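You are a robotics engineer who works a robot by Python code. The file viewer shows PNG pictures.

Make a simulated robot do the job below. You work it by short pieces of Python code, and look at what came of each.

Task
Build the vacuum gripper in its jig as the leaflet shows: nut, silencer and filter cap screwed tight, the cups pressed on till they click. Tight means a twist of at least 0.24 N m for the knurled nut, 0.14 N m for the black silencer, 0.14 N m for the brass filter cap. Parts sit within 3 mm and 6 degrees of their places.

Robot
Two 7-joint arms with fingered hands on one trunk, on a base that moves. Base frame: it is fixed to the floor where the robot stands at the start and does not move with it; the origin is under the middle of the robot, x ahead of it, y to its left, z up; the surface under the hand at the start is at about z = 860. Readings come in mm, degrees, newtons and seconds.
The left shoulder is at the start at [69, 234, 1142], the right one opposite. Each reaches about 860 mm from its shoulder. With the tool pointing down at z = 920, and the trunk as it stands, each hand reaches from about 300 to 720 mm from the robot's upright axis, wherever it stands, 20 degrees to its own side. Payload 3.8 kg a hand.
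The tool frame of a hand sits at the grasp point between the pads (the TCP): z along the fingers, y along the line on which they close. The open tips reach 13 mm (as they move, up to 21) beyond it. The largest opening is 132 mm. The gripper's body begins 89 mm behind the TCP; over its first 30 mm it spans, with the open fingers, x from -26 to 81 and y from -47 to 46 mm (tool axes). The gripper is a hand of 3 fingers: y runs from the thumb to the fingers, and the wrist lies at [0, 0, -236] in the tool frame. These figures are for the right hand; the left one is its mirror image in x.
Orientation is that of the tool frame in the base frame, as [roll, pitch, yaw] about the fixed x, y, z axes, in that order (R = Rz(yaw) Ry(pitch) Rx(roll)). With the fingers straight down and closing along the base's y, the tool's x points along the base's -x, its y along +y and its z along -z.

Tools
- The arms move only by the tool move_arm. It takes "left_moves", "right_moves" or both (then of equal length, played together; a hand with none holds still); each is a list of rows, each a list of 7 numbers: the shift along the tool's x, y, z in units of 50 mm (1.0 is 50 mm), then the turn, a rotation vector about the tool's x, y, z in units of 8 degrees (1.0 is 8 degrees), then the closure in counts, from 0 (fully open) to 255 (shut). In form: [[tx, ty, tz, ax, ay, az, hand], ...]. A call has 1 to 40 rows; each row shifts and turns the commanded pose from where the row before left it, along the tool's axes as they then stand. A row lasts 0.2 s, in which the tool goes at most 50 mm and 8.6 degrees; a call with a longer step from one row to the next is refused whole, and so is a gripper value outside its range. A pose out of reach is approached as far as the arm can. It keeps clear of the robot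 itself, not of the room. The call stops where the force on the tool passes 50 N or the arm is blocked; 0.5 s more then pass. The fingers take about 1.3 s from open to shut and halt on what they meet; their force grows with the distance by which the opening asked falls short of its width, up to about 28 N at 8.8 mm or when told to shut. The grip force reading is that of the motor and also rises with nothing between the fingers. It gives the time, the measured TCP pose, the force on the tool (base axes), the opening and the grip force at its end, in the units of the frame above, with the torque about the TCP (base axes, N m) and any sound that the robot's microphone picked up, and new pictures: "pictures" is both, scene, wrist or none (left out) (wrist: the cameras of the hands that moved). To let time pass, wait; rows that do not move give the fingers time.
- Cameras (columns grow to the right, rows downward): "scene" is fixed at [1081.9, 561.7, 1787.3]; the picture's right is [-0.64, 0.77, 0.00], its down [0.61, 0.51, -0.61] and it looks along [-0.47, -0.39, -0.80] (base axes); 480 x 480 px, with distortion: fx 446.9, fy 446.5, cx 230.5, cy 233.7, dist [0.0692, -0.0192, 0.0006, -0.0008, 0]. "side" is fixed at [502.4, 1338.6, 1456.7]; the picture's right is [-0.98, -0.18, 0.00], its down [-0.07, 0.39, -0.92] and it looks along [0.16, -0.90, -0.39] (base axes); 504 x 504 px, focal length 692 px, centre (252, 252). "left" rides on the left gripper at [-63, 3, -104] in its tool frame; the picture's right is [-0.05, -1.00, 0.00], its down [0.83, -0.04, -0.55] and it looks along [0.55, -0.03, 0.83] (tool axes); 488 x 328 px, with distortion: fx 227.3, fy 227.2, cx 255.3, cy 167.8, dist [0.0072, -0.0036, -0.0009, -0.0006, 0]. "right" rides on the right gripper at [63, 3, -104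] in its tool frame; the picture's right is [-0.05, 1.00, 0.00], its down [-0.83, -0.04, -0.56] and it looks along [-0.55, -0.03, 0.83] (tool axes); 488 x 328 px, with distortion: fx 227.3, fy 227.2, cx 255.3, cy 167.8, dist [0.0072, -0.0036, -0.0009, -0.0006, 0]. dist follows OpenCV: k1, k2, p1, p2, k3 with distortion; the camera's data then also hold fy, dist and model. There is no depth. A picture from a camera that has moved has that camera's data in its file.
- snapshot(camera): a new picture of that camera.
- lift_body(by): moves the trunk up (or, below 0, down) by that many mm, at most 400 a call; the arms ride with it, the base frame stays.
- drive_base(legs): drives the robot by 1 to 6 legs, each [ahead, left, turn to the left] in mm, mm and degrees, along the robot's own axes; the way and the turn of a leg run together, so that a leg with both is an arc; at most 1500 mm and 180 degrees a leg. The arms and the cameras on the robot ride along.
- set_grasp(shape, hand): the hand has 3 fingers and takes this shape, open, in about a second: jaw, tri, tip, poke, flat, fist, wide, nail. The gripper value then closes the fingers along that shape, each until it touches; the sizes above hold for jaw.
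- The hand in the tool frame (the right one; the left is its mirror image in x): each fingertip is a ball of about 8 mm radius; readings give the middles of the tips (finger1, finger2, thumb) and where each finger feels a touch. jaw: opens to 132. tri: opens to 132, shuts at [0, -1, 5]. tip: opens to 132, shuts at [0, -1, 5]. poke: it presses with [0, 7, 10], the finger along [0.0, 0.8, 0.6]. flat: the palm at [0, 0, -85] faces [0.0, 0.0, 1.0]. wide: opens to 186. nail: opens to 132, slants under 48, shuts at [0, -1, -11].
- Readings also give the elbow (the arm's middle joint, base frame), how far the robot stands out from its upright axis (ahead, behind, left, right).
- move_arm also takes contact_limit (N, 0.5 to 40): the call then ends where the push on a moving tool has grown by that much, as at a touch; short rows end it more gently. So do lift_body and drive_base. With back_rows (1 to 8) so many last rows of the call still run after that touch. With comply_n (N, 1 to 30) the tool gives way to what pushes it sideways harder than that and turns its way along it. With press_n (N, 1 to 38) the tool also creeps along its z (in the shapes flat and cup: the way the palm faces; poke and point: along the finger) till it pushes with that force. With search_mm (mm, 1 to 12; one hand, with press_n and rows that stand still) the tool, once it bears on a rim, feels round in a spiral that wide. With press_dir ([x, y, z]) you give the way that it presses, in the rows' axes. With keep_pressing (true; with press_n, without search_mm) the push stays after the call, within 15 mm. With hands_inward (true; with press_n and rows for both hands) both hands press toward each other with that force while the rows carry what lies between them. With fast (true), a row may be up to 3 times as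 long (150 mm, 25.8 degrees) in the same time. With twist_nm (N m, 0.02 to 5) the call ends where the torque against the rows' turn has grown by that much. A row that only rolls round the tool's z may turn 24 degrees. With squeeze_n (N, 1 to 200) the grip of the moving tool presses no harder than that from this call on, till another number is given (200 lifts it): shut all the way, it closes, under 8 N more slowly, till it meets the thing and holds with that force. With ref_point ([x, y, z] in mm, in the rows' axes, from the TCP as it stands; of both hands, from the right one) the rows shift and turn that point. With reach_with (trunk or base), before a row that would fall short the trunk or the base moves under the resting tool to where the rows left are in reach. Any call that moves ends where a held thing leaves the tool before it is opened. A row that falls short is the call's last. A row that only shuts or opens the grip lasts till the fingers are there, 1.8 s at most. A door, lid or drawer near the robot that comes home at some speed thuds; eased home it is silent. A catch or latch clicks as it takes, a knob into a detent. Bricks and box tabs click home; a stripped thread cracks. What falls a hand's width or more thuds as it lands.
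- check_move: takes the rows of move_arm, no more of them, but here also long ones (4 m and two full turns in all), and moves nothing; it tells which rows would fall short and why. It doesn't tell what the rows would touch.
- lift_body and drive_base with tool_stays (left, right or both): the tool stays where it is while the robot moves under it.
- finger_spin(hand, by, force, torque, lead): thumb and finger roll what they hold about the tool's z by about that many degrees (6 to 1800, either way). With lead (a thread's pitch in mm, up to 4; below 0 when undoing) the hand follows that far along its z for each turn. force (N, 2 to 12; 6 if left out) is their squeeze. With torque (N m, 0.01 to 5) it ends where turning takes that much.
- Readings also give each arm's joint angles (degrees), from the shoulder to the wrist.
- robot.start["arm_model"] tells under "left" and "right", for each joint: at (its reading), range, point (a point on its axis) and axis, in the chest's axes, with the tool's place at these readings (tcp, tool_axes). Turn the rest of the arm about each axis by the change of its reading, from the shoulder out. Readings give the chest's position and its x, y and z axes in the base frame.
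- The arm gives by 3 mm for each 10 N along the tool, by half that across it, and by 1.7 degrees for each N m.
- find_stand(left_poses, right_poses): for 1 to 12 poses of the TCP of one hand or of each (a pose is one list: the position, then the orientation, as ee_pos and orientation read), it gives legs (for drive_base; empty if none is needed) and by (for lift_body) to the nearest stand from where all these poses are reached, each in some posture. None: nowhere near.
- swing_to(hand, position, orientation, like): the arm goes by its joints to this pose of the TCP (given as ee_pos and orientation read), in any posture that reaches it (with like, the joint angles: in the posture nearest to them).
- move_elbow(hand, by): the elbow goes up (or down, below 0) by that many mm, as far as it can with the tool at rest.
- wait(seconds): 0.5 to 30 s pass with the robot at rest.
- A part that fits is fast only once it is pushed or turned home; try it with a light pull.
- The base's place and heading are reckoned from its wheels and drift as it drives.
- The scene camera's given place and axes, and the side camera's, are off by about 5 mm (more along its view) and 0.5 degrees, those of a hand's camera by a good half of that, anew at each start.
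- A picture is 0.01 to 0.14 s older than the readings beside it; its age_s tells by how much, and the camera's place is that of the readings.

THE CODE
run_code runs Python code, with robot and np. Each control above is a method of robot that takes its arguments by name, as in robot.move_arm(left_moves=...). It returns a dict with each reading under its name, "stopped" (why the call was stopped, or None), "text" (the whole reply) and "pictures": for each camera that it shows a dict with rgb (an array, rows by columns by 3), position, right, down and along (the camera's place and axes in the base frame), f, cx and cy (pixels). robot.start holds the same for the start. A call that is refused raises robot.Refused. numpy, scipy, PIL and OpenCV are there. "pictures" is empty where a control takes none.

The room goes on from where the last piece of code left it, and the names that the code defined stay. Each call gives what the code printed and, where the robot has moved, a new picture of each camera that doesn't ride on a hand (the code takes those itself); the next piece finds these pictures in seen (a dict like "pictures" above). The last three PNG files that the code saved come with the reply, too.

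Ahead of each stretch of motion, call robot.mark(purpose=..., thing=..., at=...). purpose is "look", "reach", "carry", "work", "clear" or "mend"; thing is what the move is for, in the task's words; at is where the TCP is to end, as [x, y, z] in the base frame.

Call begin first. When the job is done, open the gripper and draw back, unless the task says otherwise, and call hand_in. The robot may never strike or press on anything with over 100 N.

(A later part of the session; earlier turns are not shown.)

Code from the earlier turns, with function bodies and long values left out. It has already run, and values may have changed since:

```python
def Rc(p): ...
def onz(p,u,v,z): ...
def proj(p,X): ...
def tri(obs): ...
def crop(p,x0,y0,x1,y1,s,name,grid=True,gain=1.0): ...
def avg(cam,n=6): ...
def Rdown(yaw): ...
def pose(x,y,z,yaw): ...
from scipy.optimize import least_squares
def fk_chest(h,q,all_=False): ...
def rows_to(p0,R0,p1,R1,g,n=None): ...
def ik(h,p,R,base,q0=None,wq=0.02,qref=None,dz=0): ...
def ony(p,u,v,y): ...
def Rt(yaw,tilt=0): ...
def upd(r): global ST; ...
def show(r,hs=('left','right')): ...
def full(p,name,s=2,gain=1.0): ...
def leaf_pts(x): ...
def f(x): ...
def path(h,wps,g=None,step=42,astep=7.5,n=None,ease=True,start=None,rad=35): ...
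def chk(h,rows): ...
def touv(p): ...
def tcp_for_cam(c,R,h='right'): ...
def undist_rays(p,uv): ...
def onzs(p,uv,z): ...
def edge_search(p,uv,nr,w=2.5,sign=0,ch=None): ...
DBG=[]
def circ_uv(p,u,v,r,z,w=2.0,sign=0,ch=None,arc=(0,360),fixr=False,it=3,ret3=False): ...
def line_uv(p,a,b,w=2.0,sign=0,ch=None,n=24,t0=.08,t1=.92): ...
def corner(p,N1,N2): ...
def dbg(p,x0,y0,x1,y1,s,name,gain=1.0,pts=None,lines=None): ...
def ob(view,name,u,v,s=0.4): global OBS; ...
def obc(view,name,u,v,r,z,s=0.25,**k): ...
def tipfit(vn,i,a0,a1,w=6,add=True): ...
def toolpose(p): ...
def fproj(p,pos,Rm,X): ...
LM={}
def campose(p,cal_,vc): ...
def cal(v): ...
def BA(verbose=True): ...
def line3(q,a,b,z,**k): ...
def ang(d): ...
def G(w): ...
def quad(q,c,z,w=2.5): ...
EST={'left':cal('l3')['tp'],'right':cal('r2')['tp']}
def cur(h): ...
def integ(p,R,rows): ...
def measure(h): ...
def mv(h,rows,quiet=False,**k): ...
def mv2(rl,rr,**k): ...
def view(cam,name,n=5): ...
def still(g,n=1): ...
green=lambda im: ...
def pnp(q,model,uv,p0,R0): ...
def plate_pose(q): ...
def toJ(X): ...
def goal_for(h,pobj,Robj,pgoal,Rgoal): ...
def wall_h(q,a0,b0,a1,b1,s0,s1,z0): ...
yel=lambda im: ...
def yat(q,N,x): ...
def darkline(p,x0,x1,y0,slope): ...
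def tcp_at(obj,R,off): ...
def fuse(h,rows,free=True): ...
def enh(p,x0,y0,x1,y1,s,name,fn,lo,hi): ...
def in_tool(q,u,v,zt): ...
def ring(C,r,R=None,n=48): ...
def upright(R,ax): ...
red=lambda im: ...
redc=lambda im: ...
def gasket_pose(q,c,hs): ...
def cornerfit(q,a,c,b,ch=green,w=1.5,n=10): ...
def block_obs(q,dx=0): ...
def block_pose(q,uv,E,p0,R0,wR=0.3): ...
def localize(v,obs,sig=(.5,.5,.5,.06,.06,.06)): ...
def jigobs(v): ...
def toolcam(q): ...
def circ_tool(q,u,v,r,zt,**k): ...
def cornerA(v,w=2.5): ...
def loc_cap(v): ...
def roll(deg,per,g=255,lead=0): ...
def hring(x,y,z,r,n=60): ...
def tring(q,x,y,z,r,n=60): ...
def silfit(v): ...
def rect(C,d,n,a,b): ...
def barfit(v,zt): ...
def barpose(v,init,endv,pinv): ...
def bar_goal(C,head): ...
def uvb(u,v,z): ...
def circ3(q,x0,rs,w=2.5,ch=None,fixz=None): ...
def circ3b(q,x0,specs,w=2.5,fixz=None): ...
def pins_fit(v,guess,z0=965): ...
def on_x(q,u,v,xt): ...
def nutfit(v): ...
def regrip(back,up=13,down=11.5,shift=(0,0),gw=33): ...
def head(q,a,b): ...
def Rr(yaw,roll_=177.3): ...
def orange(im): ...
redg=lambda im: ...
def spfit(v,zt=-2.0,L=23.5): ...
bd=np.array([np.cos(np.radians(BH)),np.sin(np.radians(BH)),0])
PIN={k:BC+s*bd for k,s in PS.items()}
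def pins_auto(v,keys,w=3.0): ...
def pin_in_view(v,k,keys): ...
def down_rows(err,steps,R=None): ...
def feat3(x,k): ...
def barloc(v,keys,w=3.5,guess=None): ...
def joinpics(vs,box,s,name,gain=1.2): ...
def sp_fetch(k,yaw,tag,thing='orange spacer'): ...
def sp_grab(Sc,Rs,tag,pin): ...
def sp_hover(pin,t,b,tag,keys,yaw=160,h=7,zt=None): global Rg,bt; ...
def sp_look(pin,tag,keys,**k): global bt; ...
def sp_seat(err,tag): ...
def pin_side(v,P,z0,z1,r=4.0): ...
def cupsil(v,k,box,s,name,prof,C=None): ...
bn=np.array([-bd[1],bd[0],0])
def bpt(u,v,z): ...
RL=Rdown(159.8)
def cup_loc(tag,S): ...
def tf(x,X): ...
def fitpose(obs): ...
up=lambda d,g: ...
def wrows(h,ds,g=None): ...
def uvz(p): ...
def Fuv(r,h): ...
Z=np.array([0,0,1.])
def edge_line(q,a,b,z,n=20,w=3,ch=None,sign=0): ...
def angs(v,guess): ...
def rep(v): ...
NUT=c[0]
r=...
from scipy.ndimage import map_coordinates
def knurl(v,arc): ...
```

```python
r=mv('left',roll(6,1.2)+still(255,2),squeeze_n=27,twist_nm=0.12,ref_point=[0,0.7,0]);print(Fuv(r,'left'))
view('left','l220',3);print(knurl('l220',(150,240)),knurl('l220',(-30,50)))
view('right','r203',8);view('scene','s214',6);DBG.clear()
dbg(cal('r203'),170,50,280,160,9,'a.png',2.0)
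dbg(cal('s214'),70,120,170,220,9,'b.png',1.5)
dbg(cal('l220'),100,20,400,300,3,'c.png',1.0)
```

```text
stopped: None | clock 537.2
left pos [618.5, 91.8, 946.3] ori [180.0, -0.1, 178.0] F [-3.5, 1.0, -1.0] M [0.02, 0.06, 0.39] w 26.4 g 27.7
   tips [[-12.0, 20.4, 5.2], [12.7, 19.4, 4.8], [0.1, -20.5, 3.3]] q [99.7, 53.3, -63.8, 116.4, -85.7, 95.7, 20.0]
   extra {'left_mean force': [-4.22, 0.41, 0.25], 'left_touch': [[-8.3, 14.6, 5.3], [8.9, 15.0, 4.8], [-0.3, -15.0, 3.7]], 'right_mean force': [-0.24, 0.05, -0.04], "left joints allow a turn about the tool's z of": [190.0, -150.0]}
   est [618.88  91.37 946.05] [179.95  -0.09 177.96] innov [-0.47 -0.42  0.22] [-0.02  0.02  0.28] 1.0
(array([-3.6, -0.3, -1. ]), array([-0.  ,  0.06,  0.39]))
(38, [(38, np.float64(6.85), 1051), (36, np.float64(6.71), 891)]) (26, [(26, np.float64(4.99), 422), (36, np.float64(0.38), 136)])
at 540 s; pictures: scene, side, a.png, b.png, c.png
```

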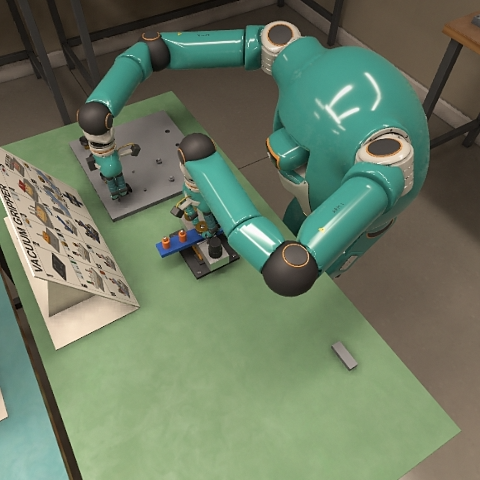

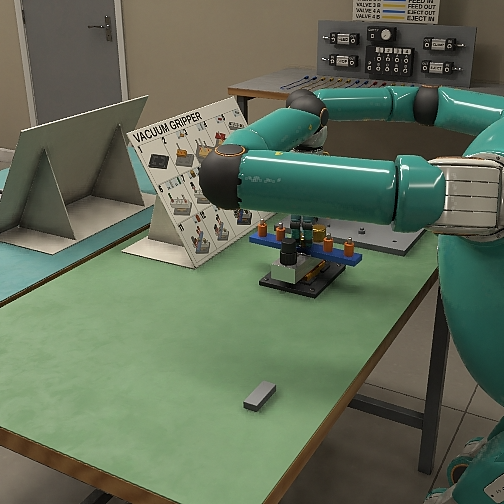

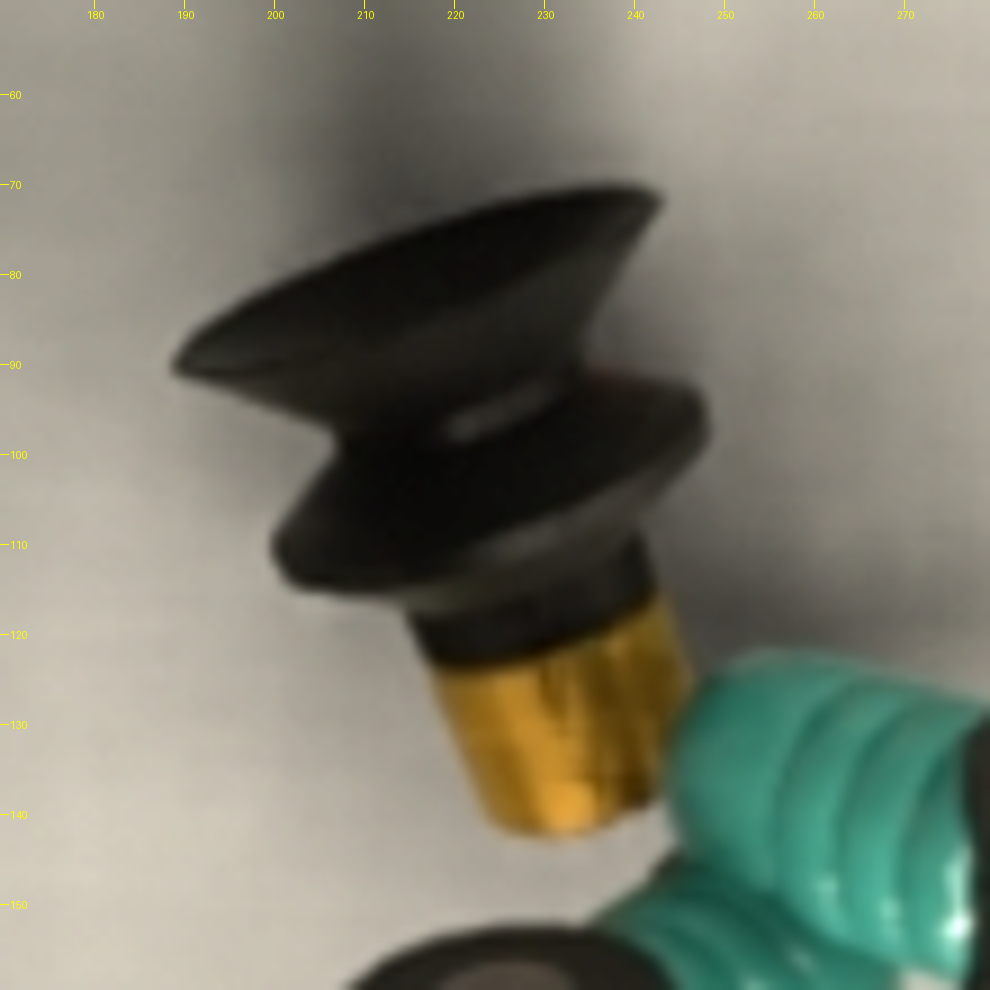

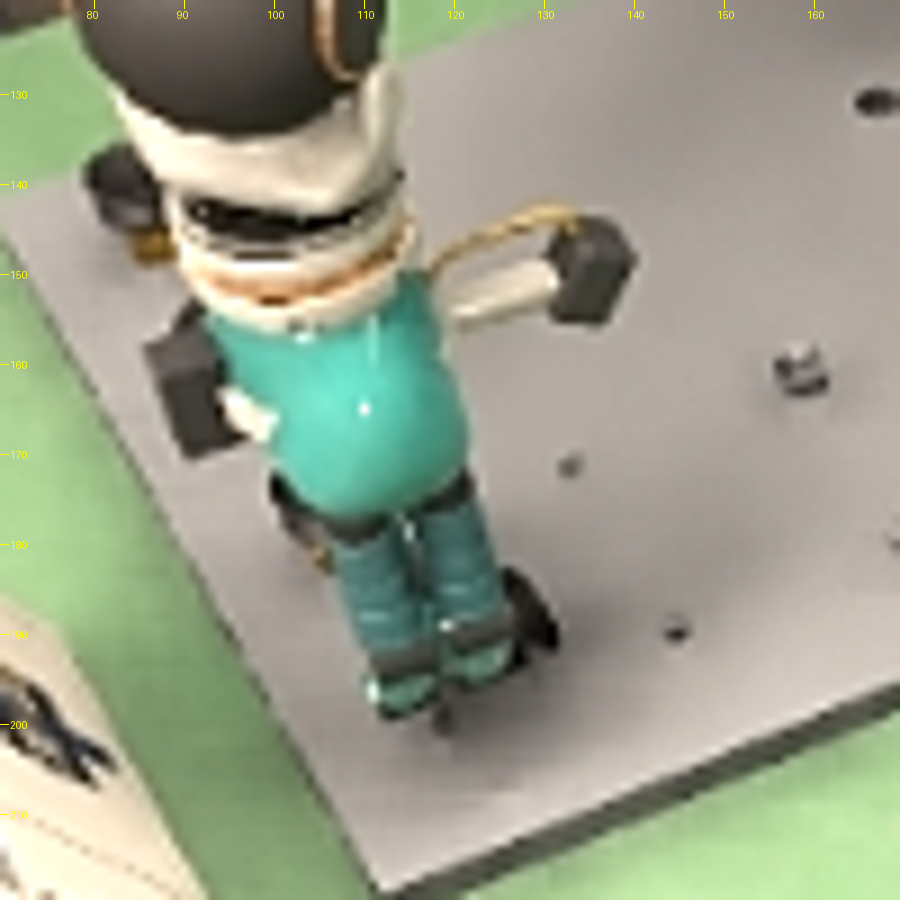

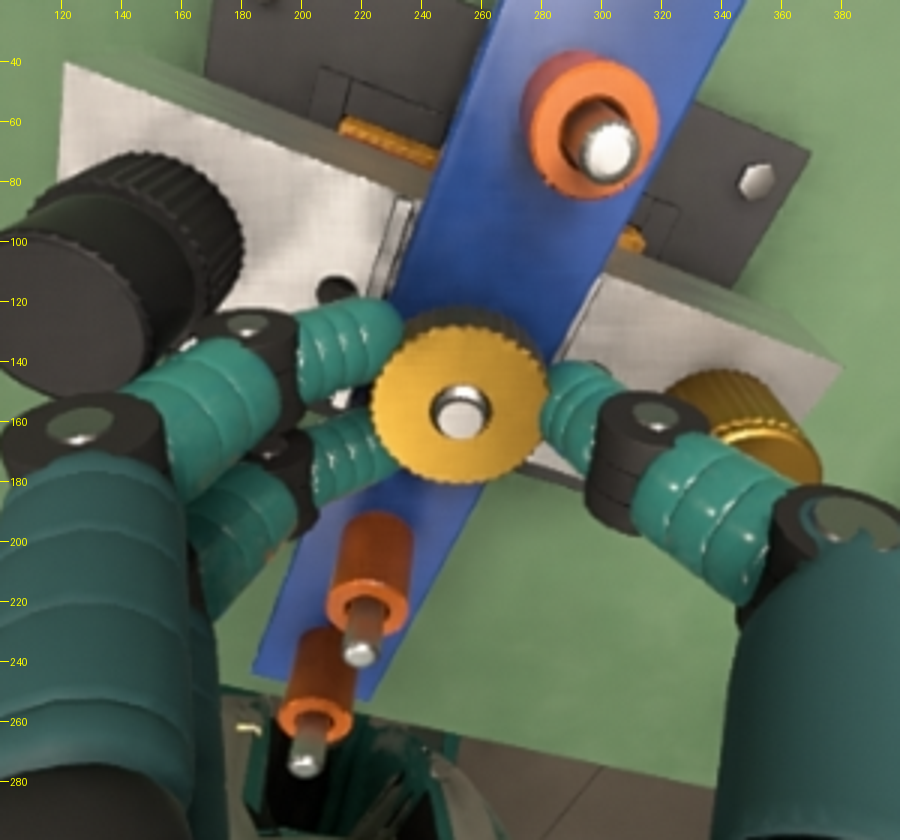

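```python
q=cal('r203');DBG.clear()
def ring(P0,a,s,r,n=240):
    e1=np.cross(a,[0.3,0.2,1]);e1/=np.linalg.norm(e1);e2=np.cross(a,e1);t=np.linspace(0,2*np.pi,n)
    return P0+a*s+r*(np.outer(np.cos(t),e1)+np.outer(np.sin(t),e2))
def dring(q,P0,a,s,r,pts):
    uv=proj(q,ring(P0,a,s,r,720));pts=np.atleast_2d(pts);return np.sqrt(((uv[None]-pts[:,None])**2).sum(2).min(1)+1e-4)
lip=np.array([(188.6,90.2),(192,85.8),(198,82),(206,78),(215,74.6),(224,71.8),(232,70.3),(239,70),(243.2,71.8)])
bel=np.array([(199.8,110),(247,93.8),(242,91.3)]);bel2=np.array([(201.5,114),(208,115.5),(248.3,97.5)])
jn=np.array([(217.6,123),(223,123.8),(230,122.2),(237,119.2),(242.7,115)]);en=np.array([(223.5,140.5),(227,142.3),(233,142.3),(240,139.8)])
def axv(az,el): return np.array([np.cos(az)*np.cos(el),np.sin(az)*np.cos(el),np.sin(el)])
def f(x):
    P0=x[:3];a=axv(x[3],x[4])
    return np.r_[dring(q,P0,a,x[5],14.9,lip),dring(q,P0,a,x[6]+x[10],x[7],bel),dring(q,P0,a,x[6]-x[10],x[7],bel2),dring(q,P0,a,x[8],x[9],jn),dring(q,P0,a,0,x[9],en),(x[10]-.8)]
P0=onz(q,235,137,883);P1=onz(q,216,81,892);a=(P1-P0);print(P0,P1,np.linalg.norm(a))
s=least_squares(f,np.r_[P0,np.arctan2(a[1],a[0]),0.28,33,21,13.5,11,7.5,.8],x_scale=[1,1,1,.03,.03,1,1,1,1,1,1]);x=s.x;print(x[:3],np.degrees(x[3:5]),x[5:].round(2),s.fun.round(1))
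P0=x[:3];a=axv(x[3],x[4])
for nm,s_,r_ in[('end',0,x[9]),('bel',x[6]-x[10],x[7]),('lip',x[5],14.9)]: print(nm,'lowest z',ring(P0,a,s_,r_)[:,2].min().round(2))
dbg(q,170,50,280,160,9,'a.png',2.0,lines=[proj(q,ring(P0,a,s_,r_)) for s_,r_ in[(0,x[9]),(x[8],x[9]),(x[6]-x[10],x[7]),(x[6]+x[10],x[7]),(x[5],14.9)]])
qs=cal('s214');dbg(qs,100,170,150,220,16,'b.png',1.5,lines=[proj(qs,ring(P0,a,s_,r_)) for s_,r_ in[(0,x[9]),(x[6],x[7]),(x[5],14.9)]],pts=[proj(qs,[658.65,-174.04,877])[0]])
```

```text
[ 653.28 -186.36  883.  ] [ 617.54 -179.27  892.  ] 37.53396799144566
[ 632.31 -171.18  933.16] [175.62  -5.65] [21.77 11.24 13.16  5.26  5.97  1.2 ] [0.1 1.2 0.1 0.9 0.9 0.5 0.8 1.6 1.7 0.1 1.7 1.9 1.9 2.6 0.6 3.2 0.5 2.2 1.7 1.3 0.5 0.5 0.2 0.1 0.4]
end lowest z 927.22
bel lowest z 919.08
lip lowest z 916.19
at 540 s; pictures: a.png, b.png
```

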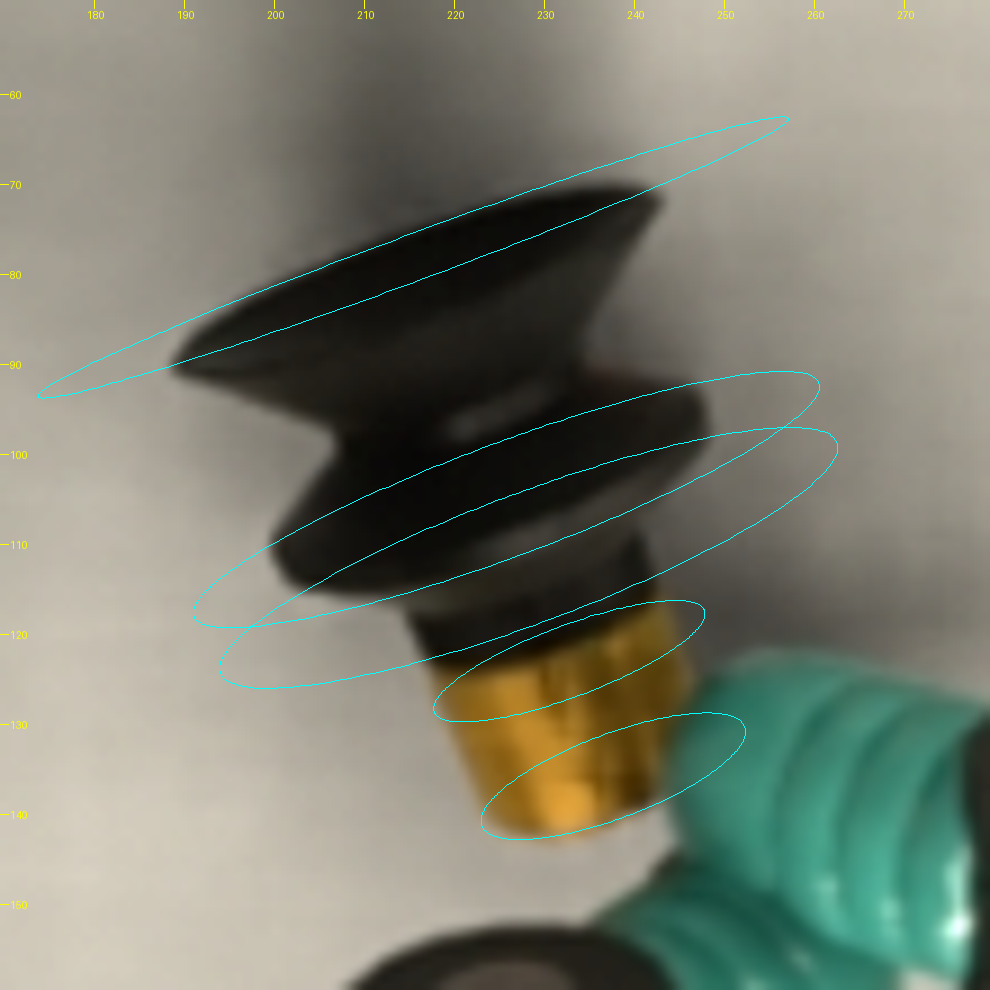

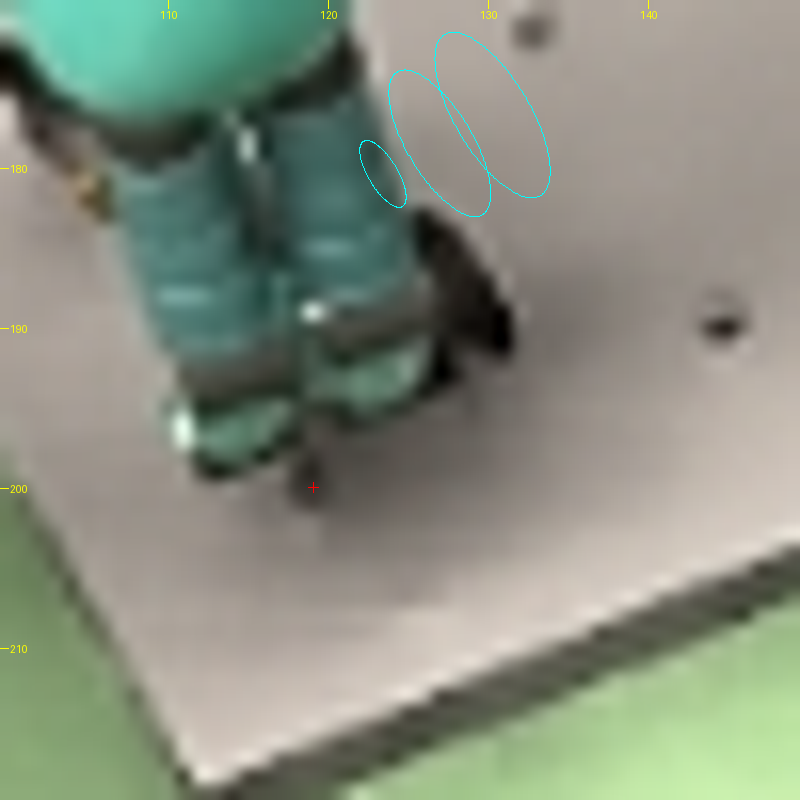

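```python
perp=np.array([243.2-188.6,71.8-90.2]);perp/=np.linalg.norm(perp)
def ends(q,P0,a,s_,r_):
    uv=proj(q,ring(P0,a,s_,r_,1440));t=uv@perp;return t.min(),t.max()
def f(x):
    P0=x[:3];a=axv(x[3],x[4])
    e=[np.array(ends(q,P0,a,x[5],14.9))-[np.dot((188.6,90.2),perp),np.dot((243.2,71.8),perp)],np.array(ends(q,P0,a,x[6],x[7]))-[np.dot((199.8,111.5),perp),np.dot((248.3,96),perp)],np.array(ends(q,P0,a,x[8],x[9]))-[np.dot((217.6,123),perp),np.dot((242.7,115),perp)]]
    return np.r_[3*np.concatenate(e),dring(q,P0,a,x[5],14.9,lip),dring(q,P0,a,x[6]+x[10],x[7],bel),dring(q,P0,a,x[6]-x[10],x[7],bel2),dring(q,P0,a,x[8],x[9],jn),dring(q,P0,a,0,x[9],en),(x[10]-.8)]
P0=onz(q,235,137,883);P1=onz(q,216,81,892);a=(P1-P0)
s=least_squares(f,np.r_[P0,np.arctan2(a[1],a[0]),0.28,36,23,13.5,12,7.5,.8],x_scale=[1,1,1,.03,.03,1,1,1,1,1,1],diff_step=1e-4);x=s.x;print(x[:3],np.degrees(x[3:5]),x[5:].round(2),s.fun.round(1))
P0=x[:3];a=axv(x[3],x[4])
for nm,s_,r_ in[('end',0,x[9]),('bel',x[6]-x[10],x[7]),('lip',x[5],14.9)]: print(nm,'lowest z',ring(P0,a,s_,r_)[:,2].min().round(2))
dbg(q,170,50,280,160,9,'a.png',2.0,lines=[proj(q,ring(P0,a,s_,r_)) for s_,r_ in[(0,x[9]),(x[8],x[9]),(x[6]-x[10],x[7]),(x[6]+x[10],x[7]),(x[5],14.9)]])
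qs=cal('s214');dbg(qs,100,170,150,220,16,'b.png',1.5,lines=[proj(qs,ring(P0,a,s_,r_)) for s_,r_ in[(0,x[9]),(x[6],x[7]),(x[5],14.9)]],pts=[proj(qs,[658.65,-174.04,877])[0]])
dbg(q,70,90,190,210,8,'c.png',2.0,lines=[proj(q,hring(*LM['cup2'][:2],z_,r_)) for z_,r_ in[(908.4,14.9),(896.5,13.3),(875,7.5)]])
```

```text
[ 650.42 -183.84  888.71] [173.38  -0.11] [33.29 20.82 13.89  8.16  7.69  0.83] [-0.2 -0.1  0.6  0.3 -0.8 -0.   0.1  0.3  0.1  0.4  0.4  0.4  0.1  0.5  0.5  0.4  0.6  0.1  0.1  0.2  0.1  3.3  0.9  2.7  1.6  2.8  0.5  0.   0.2  0.1  0. ]
end lowest z 881.02
bel lowest z 874.78
lip lowest z 873.74
at 540 s; pictures: a.png, b.png, c.png
```

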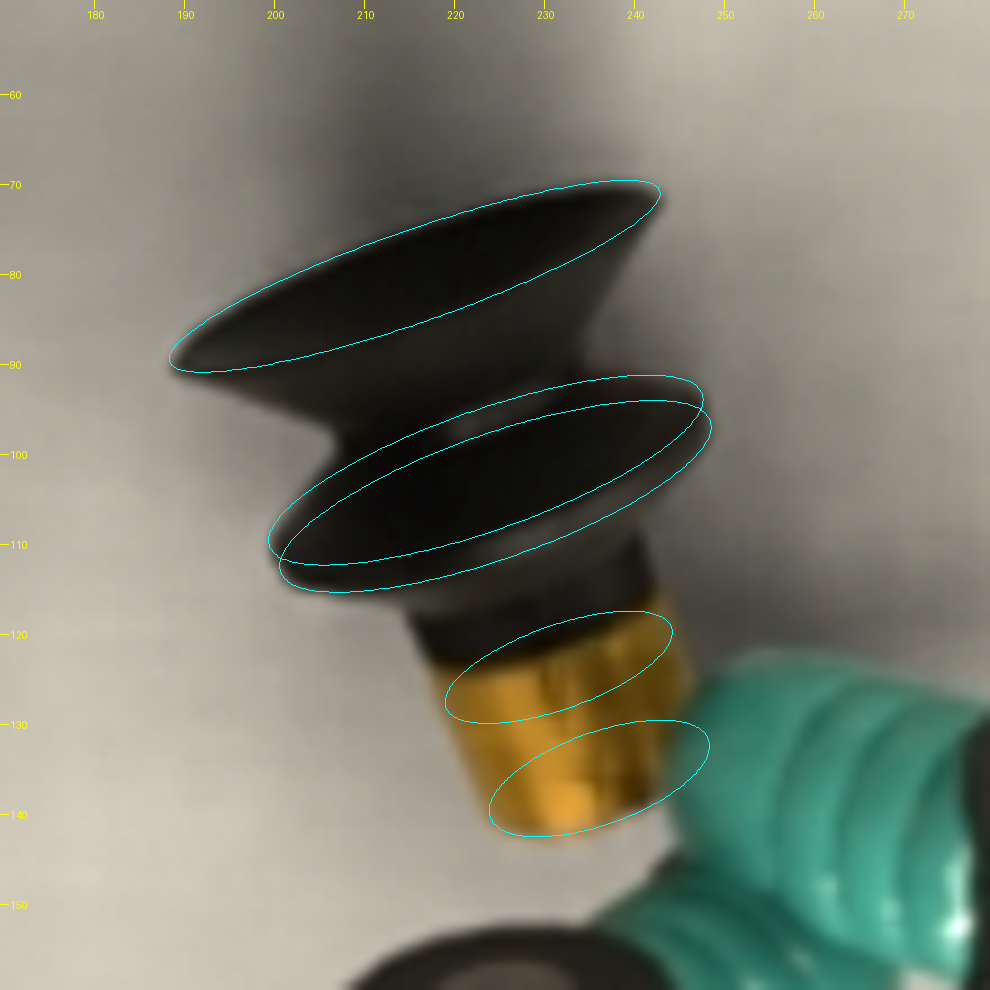

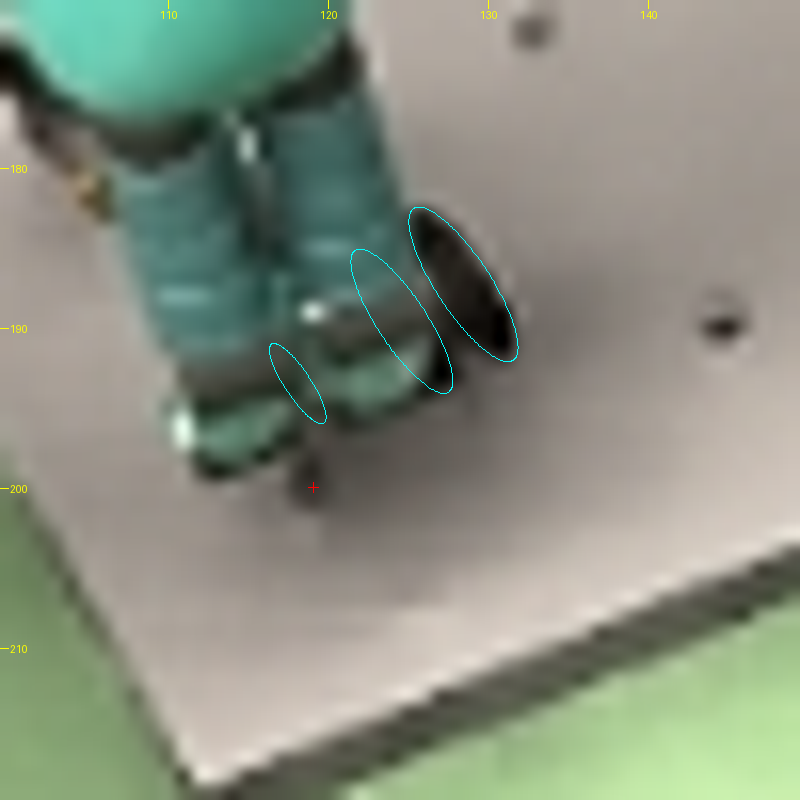

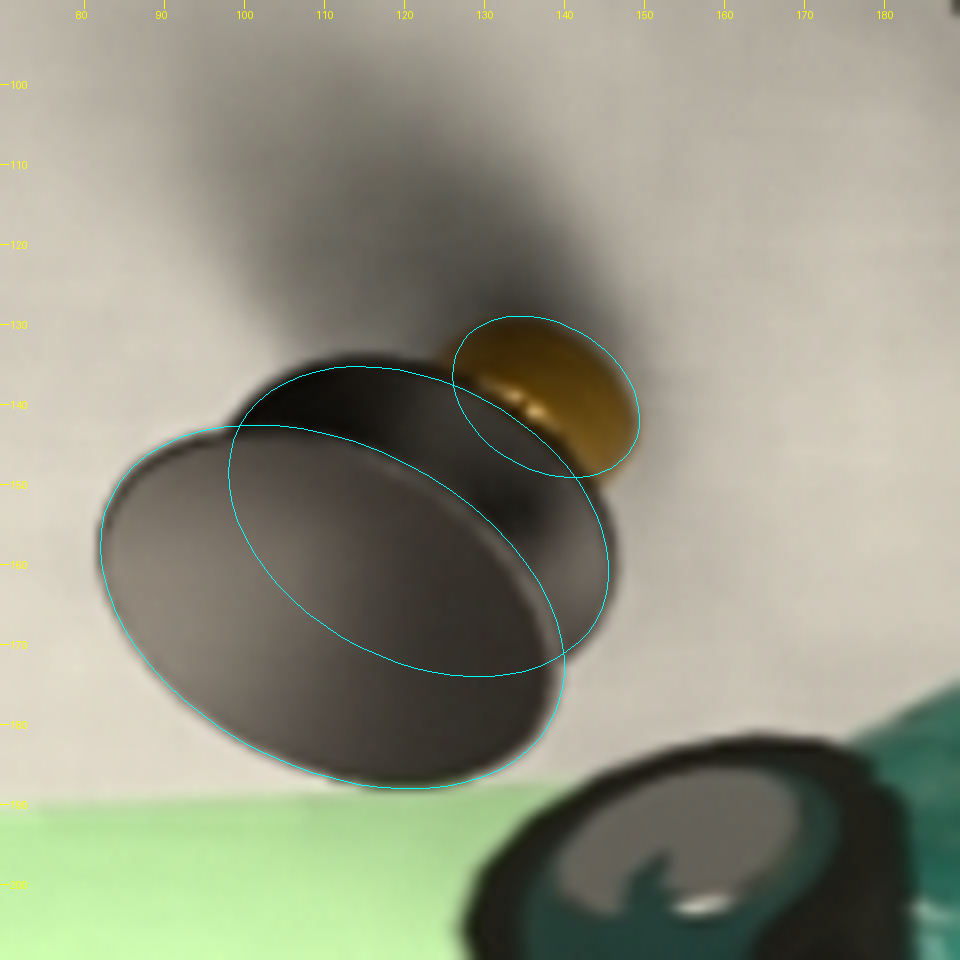

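```python
CUP1=(x.copy())
EST['right']=measure('right')
robot.mark(purpose='clear',thing='knurled nut',at=[619,91,985])
pl,Rl=cur('left')
mv('left',[[*(Rl.inv().apply(-bn*1.0)/50),0,0,-0.5/8,G(37)]],quiet=True)
S=LM['cup2'];Rs=Rdown(160);T=np.array([S[0],S[1],901.0])
robot.mark(purpose='reach',thing='suction cup (right hand), blue bar to steady it (left hand)',at=list(T))
pl,Rl=cur('left');pr,R_=cur('right');TL=bpt(80,0.7,928.7)
rl=path('left',[([pl[0],pl[1],990],Rl),(bpt(80,0.7,990),RL),(TL+Z*9,RL)],g=G(52),rad=18,step=30)
for w in rl[:2]: w[6]=G(37)
rr=path('right',[(pr+Z*30,Rs),([T[0],T[1],945],Rs),(T+Z*28,Rs)],g=G(42),rad=15,n=len(rl))
for w in rr[:2]: w[6]=255
t=robot.check_move(left_moves=rl,right_moves=rr)['text'];print(len(rl),t)
if t.count('fall short')==0:
    mv2(rl,rr)
    view('right','r204',6);view('left','l221',6);DBG.clear()
    C=cup_loc('r204',S);q=cal('r204');dbg(q,170,40,400,240,4,'a.png',1.3)
    q=cal('l221');dbg(q,130,40,380,300,4,'b.png',1.1,pts=[proj(q,PIN[k])[0] for k in PIN],lines=[proj(q,np.array([bpt(115,18,930),bpt(115,-18,930),bpt(-115,-18,930),bpt(-115,18,930),bpt(115,18,930)]))])
```

```text
7 every row is in reach
left fingertips at the last pose, as now bent (base frame): [[714.0, 86.0, 932.0], [691.0, 94.0, 932.0], [685.0, 42.0, 933.0]]
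right fingertips at the last pose, as now bent (base frame): [[624.0, -243.0, 924.0], [646.0, -251.0, 924.0], [634.0, -249.0, 928.0]]
stopped: None | clock 545.6
left pos [695.3, 66.7, 938.2] ori [-179.9, 0.1, 159.8] F [0.7, -0.4, 0.1] M [-0.03, 0.0, 0.02] w 52.5 g 0.1
   tips [[-12.7, 33.8, 5.5], [12.6, 33.8, 5.0], [-0.4, -35.5, 4.6]] q [98.8, 50.6, -63.8, 99.9, -89.4, 96.3, -12.9]
right pos [632.8, -250.8, 929.1] ori [179.9, 0.0, 160.0] F [0.7, 1.0, 0.4] M [0.03, 0.01, 0.02] w 43.8 g 0.2
   tips [[11.8, 29.2, 5.0], [-11.8, 29.0, 4.9], [-0.1, -31.6, 4.4]] q [96.6, 56.8, -64.1, 80.3, 89.3, -94.7, -52.2]
   extra {"left joints allow a turn about the tool's z of": [160.0, -180.0], "right joints allow a turn about the tool's z of": [220.0, -120.0]}
left est [694.17  66.51 938.05] [-179.9     0.1   159.74] innov [-0.28  0.09  0.39] [-0.14 -0.07 -0.07] 0.9
right est [ 632.73 -250.8   928.99] [179.96  -0.01 159.97] innov [-0.63 -1.48 -0.01] [ 0.05 -0.01 -0.04] 0.9
cup [ 631.71 -250.12  908.3 ] 14.85 0.06
at 546 s; pictures: scene, side, a.png, b.png
```

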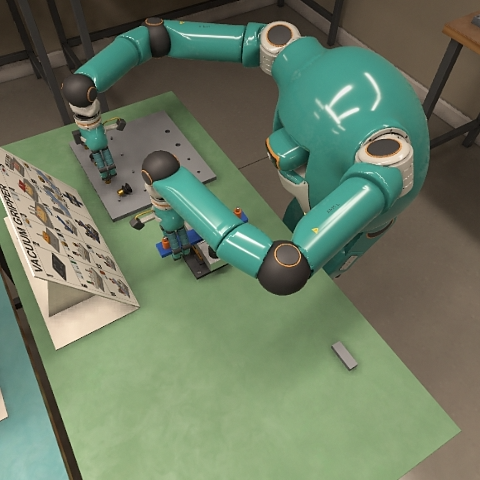

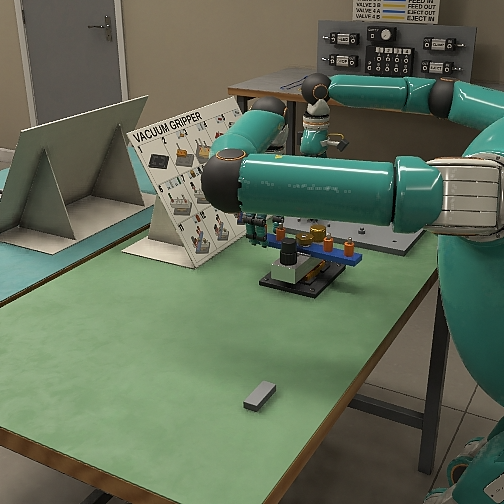

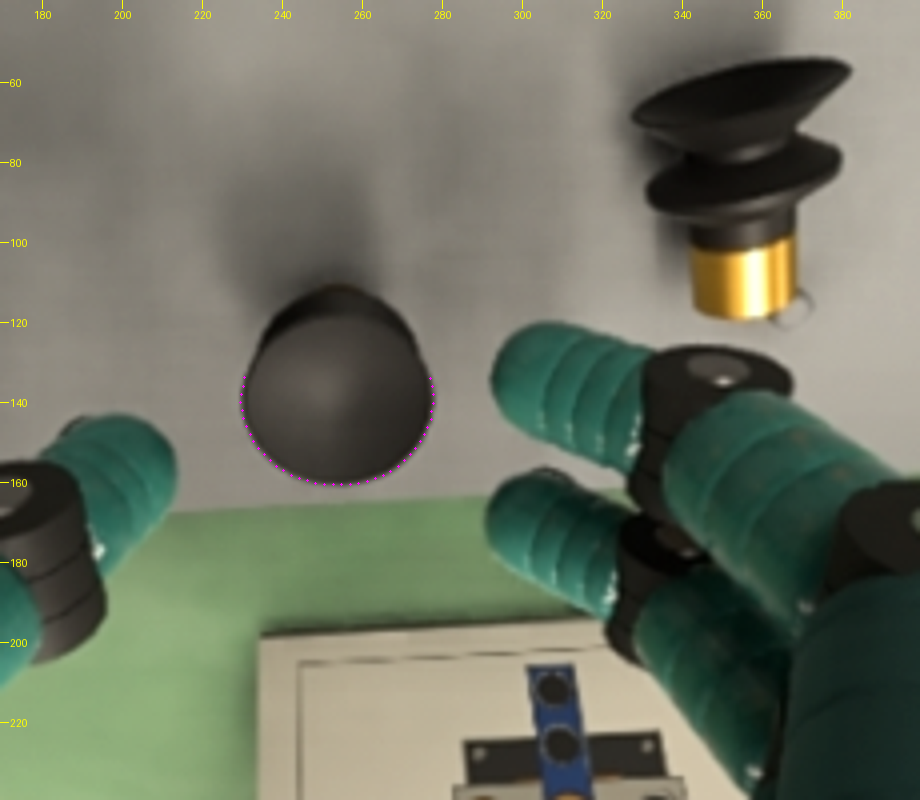

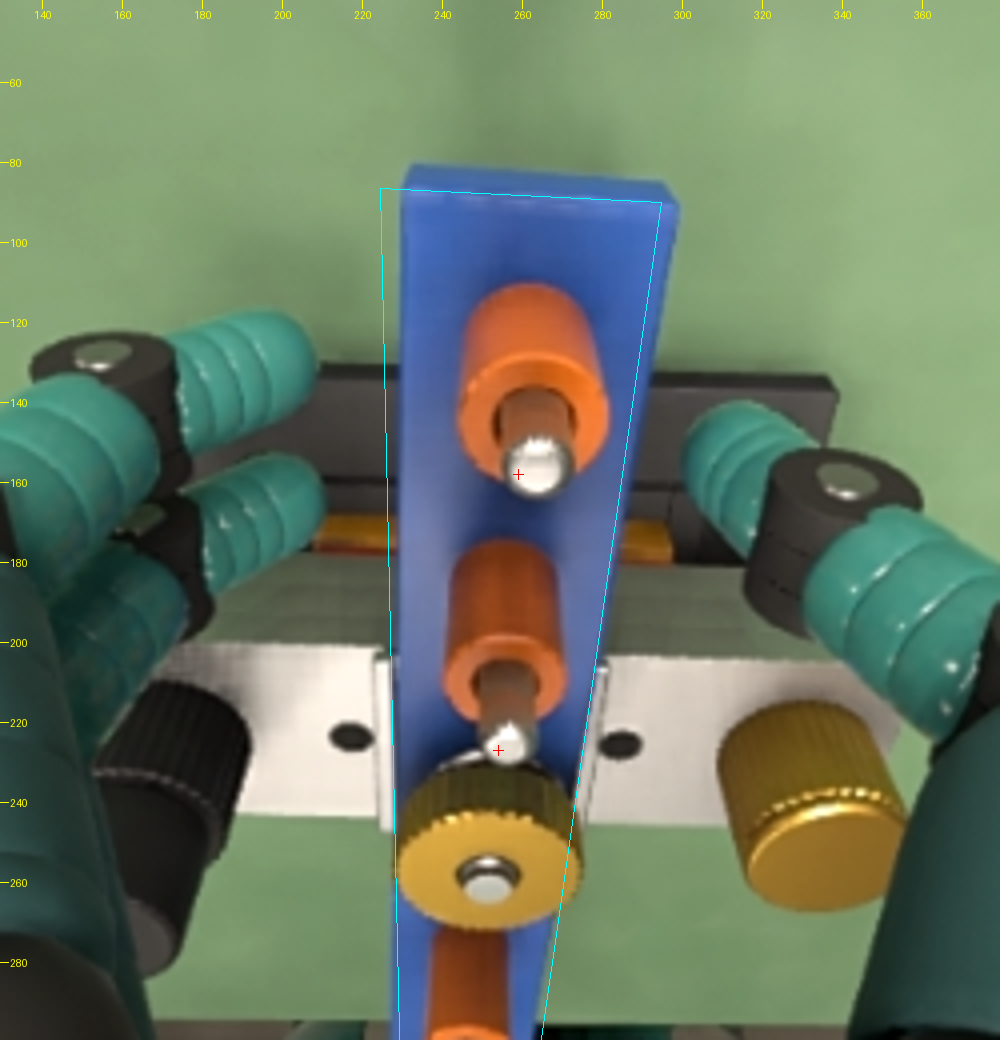

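```python
q=cal('l221');DBG.clear()
print('bar L',edge_line(q,(229.6,92),(228.3,235),930),'bar R',edge_line(q,(298,95),(285,165),930),edge_line(q,(268.5,275),(266,295),930))
a=edge_line(q,(195,200.5),(221,201),918.2);b=edge_line(q,(283,203),(345,204),918.2);print('block far',a,b,np.degrees(np.arctan2(-(a[0][0]-b[0][0]),a[0][1]-b[0][1])))
a=edge_line(q,(190,242.5),(221,243),918.2);b=edge_line(q,(280,244.5),(308,245),918.2);print('block near',a,b,np.degrees(np.arctan2(-(a[0][0]-b[0][0]),a[0][1]-b[0][1])))
a=edge_line(q,(212,130),(228,130.3),861);b=edge_line(q,(296,132.3),(334,133),861);print('jig far',a,b,np.degrees(np.arctan2(-(a[0][0]-b[0][0]),a[0][1]-b[0][1])))
for nm,u,v,z in[('p4',264,156,964.2),('p3',256.5,225,964.2),('stud',251.3,261,951.7)]: print(nm,uvz(onz(q,u,v,z)))
dbg(q,150,70,370,310,4,'b.png',1.1)
```

```text
bar L (array([ 64.6,  16.5, 930. ]), np.float64(-1.6409005556473346)) bar R (array([ 92.1, -19.9, 930. ]), np.float64(-2.1930103973236044)) (array([-67.2, -16.3, 930. ]), np.float64(-1.1039717673032214))
block far (array([ 26.7,  34. , 918.2]), np.float64(0.2494183320866341)) (array([ 26.5, -47.9, 918.2]), np.float64(-0.3478191245175566)) -0.1399161553636114
block near (array([-23.6,  39.3, 918.2]), np.float64(0.06508138316742418)) (array([-23.6, -39.6, 918.2]), np.float64(0.24169852830111438)) -0.0
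jig far (array([ 59.5,  30.6, 861. ]), np.float64(1.573842418746196)) (array([ 61.3, -55. , 861. ]), np.float64(1.3988871425046483)) 1.204640259147643
p4 [ 95.1  -2.2 964.2]
p3 [ 51.8  -1.2 964.2]
stud [  1.5  -0.4 951.7]
at 546 s; pictures: b.png
```

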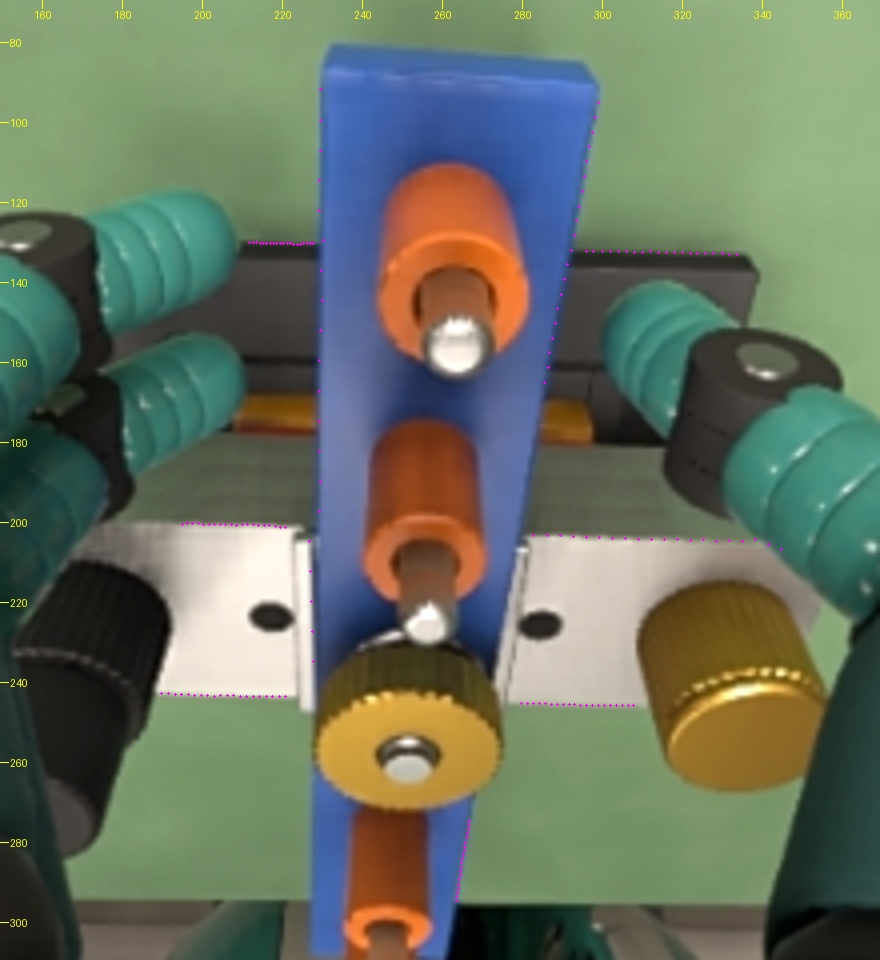

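```python
Rs=Rdown(160);T=tcp_at([C[0],C[1],895.9],Rs,[0,1.0,5]);RL=Rdown(158.8)
TL=bpt(80,-1.1,928.5)
rr=path('right',[(T+[0,0,16],Rs),(T,Rs)],n=4,rad=3);rl=path('left',[(TL,RL)],n=4)
mv2(rl,rr);print('right off',(cur('right')[0]-T).round(1),'left off',(cur('left')[0]-TL).round(1))
r=mv('left',still(255,3),squeeze_n=6);print(Fuv(r,'left'))
view('right','r205',4);view('left','l222',3);DBG.clear()
q=cal('r205');c2=cup_loc('r205',C);print('cup in tool',q['tp'][1].inv().apply(c2-q['tp'][0]).round(1));dbg(q,170,80,350,260,5,'a.png',1.5)
dbg(cal('l222'),150,70,370,310,4,'b.png',1.1)
```

```text
stopped: None | clock 546.8
left pos [693.5, 63.8, 927.3] ori [-179.9, 0.1, 158.8] F [0.4, 0.9, 0.2] M [0.0, 0.0, -0.02] w 52.5 g 0.1
   tips [[-12.7, 33.8, 5.5], [12.6, 33.8, 5.0], [-0.4, -35.5, 4.6]] q [98.1, 50.0, -64.3, 99.8, -90.2, 95.5, -13.7]
right pos [632.9, -251.3, 900.0] ori [-180.0, 0.0, 160.0] F [0.4, 0.4, -0.4] M [0.05, -0.04, -0.02] w 43.8 g 0.0
   tips [[11.8, 29.2, 5.0], [-11.8, 29.0, 4.9], [-0.1, -31.6, 4.4]] q [93.8, 56.3, -64.6, 80.9, 87.6, -92.1, -52.0]
   extra {"left joints allow a turn about the tool's z of": [150.0, -180.0], "right joints allow a turn about the tool's z of": [220.0, -120.0]}
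left est [693.31  64.47 928.06] [-179.95    0.05  158.73] innov [-0.89 -0.51 -0.8 ] [-0.13 -0.05 -0.12] 0.55
right est [ 632.15 -250.87  900.88] [179.98   0.01 159.97] innov [ 1.42  0.35 -0.04] [ 0.04 -0.03 -0.05] 0.55
right off [ 0.8  0.2 -0. ] left off [-0.5 -0.3 -0.4]
stopped: None | clock 548.7
left pos [695.1, 64.1, 932.5] ori [-179.8, 0.3, 158.6] F [3.6, 0.8, 17.0] M [-0.03, -0.12, -0.18] w 27.0 g 5.8
   tips [[-11.8, 21.3, 5.5], [11.6, 21.1, 6.3], [0.0, -23.6, 4.3]] q [98.4, 50.2, -64.0, 99.6, -90.1, 95.8, -13.9]
   extra {'left_mean force': [1.0, 0.46, 4.28], 'right_mean force': [0.02, 0.12, -0.02], "left joints allow a turn about the tool's z of": [150.0, -180.0]}
   est [695.05  63.81 934.45] [-179.78    0.47  158.6 ] innov [ 1.74 -0.66  6.39] [-0.31 -0.33 -0.14] 1.0
(array([ 3.1,  2. , 17. ]), array([ 0.01, -0.12, -0.18]))
cup [ 632.45 -250.05  908.3 ] 14.82 0.1
cup in tool [-0.   0.9 -7.4]
at 550 s; pictures: scene, side, a.png, b.png
```

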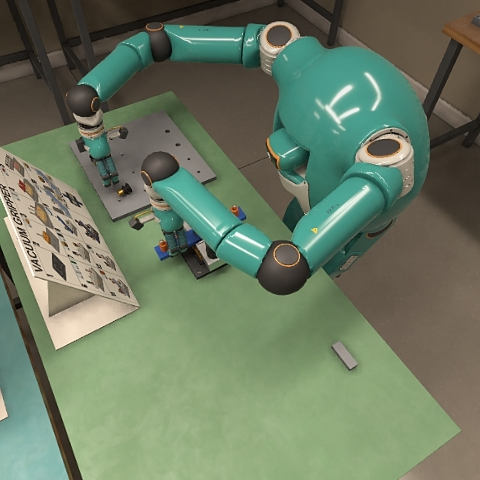

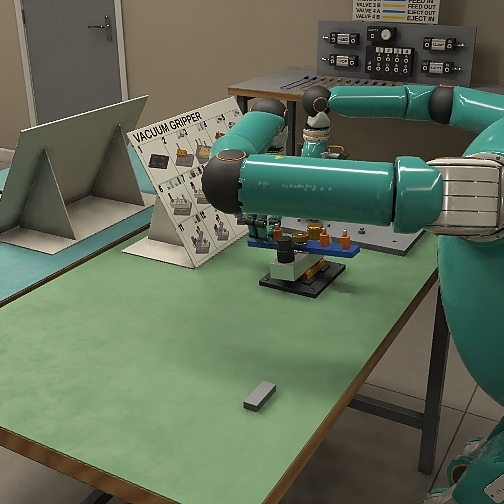

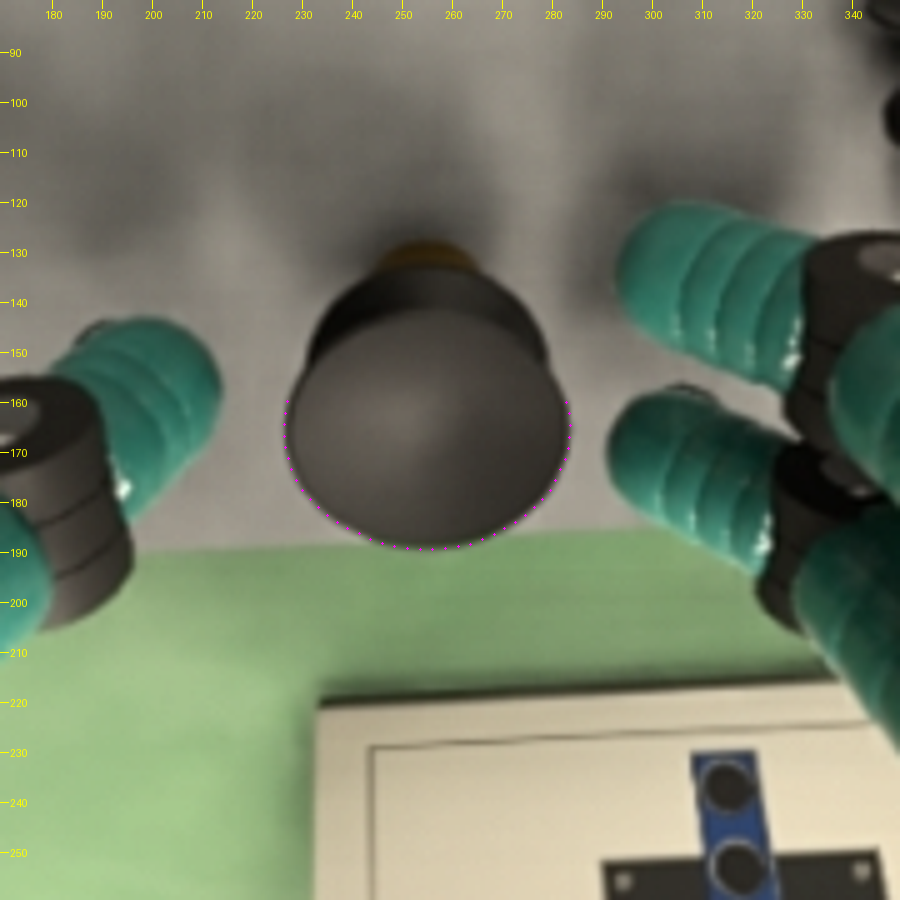

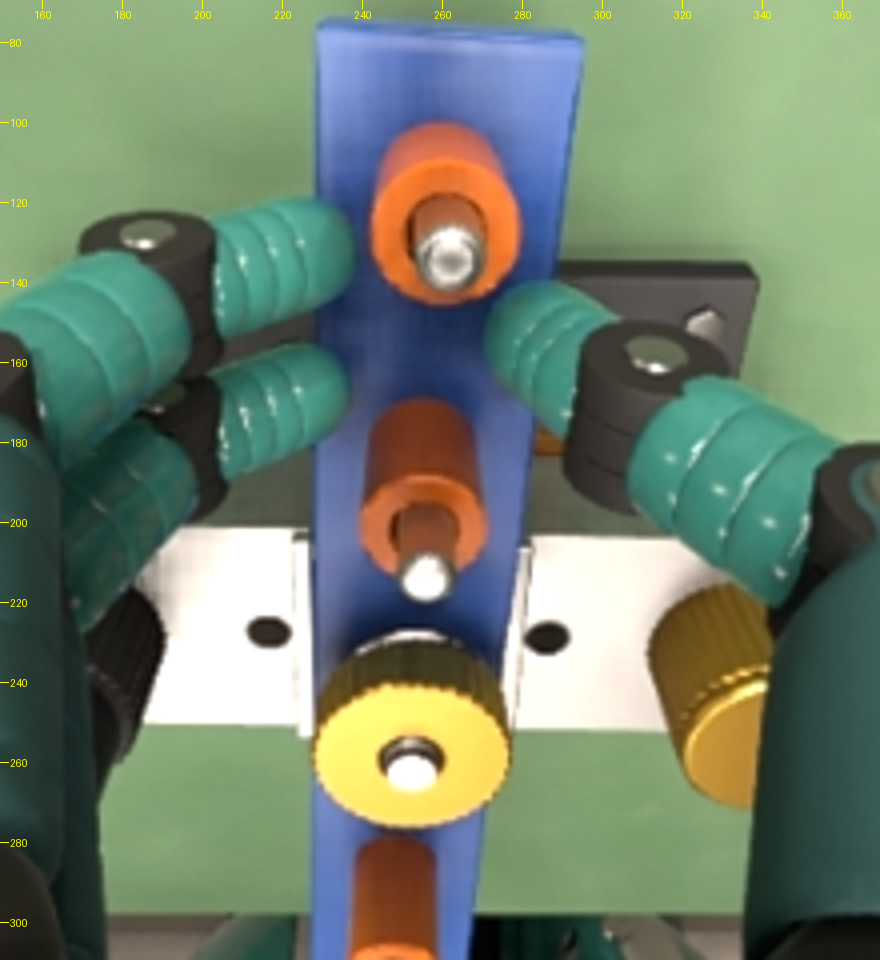

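```python
view('side','d215',1);view('left','l223',1)
robot.mark(purpose='mend',thing='blue bar: take the left fingers off it',at=[695,64,945])
rows=wrows('left',[bd*1.5+Z*3,bd*.5+Z*4,Z*4],g=G(32))+wrows('left',[Z*3,Z*0],g=G(52))
r=mv('left',rows)
view('side','d216',4);view('left','l224',4);DBG.clear()
joinpics(['d215','d216'],(240,205,365,300),5,'a.png',1.5)
joinpics(['l223','l224'],(150,60,370,310),3,'b.png',1.1)
```

```text
stopped: None | clock 554.3
left pos [695.1, 63.5, 942.5] ori [-179.8, 0.1, 158.7] F [0.6, -0.5, -0.2] M [0.02, 0.0, 0.0] w 51.9 g 0.1
   tips [[-11.3, 34.1, 6.0], [11.7, 33.4, 5.2], [0.1, -34.7, 3.9]] q [99.3, 50.2, -63.6, 99.2, -89.1, 96.7, -14.0]
   extra {"left joints allow a turn about the tool's z of": [150.0, -180.0]}
   est [694.57  64.17 942.44] [-179.86    0.11  158.65] innov [-2.36  1.05 -6.01] [0.21 0.3  0.05] 1.0
at 554 s; pictures: scene, side, a.png, b.png
```

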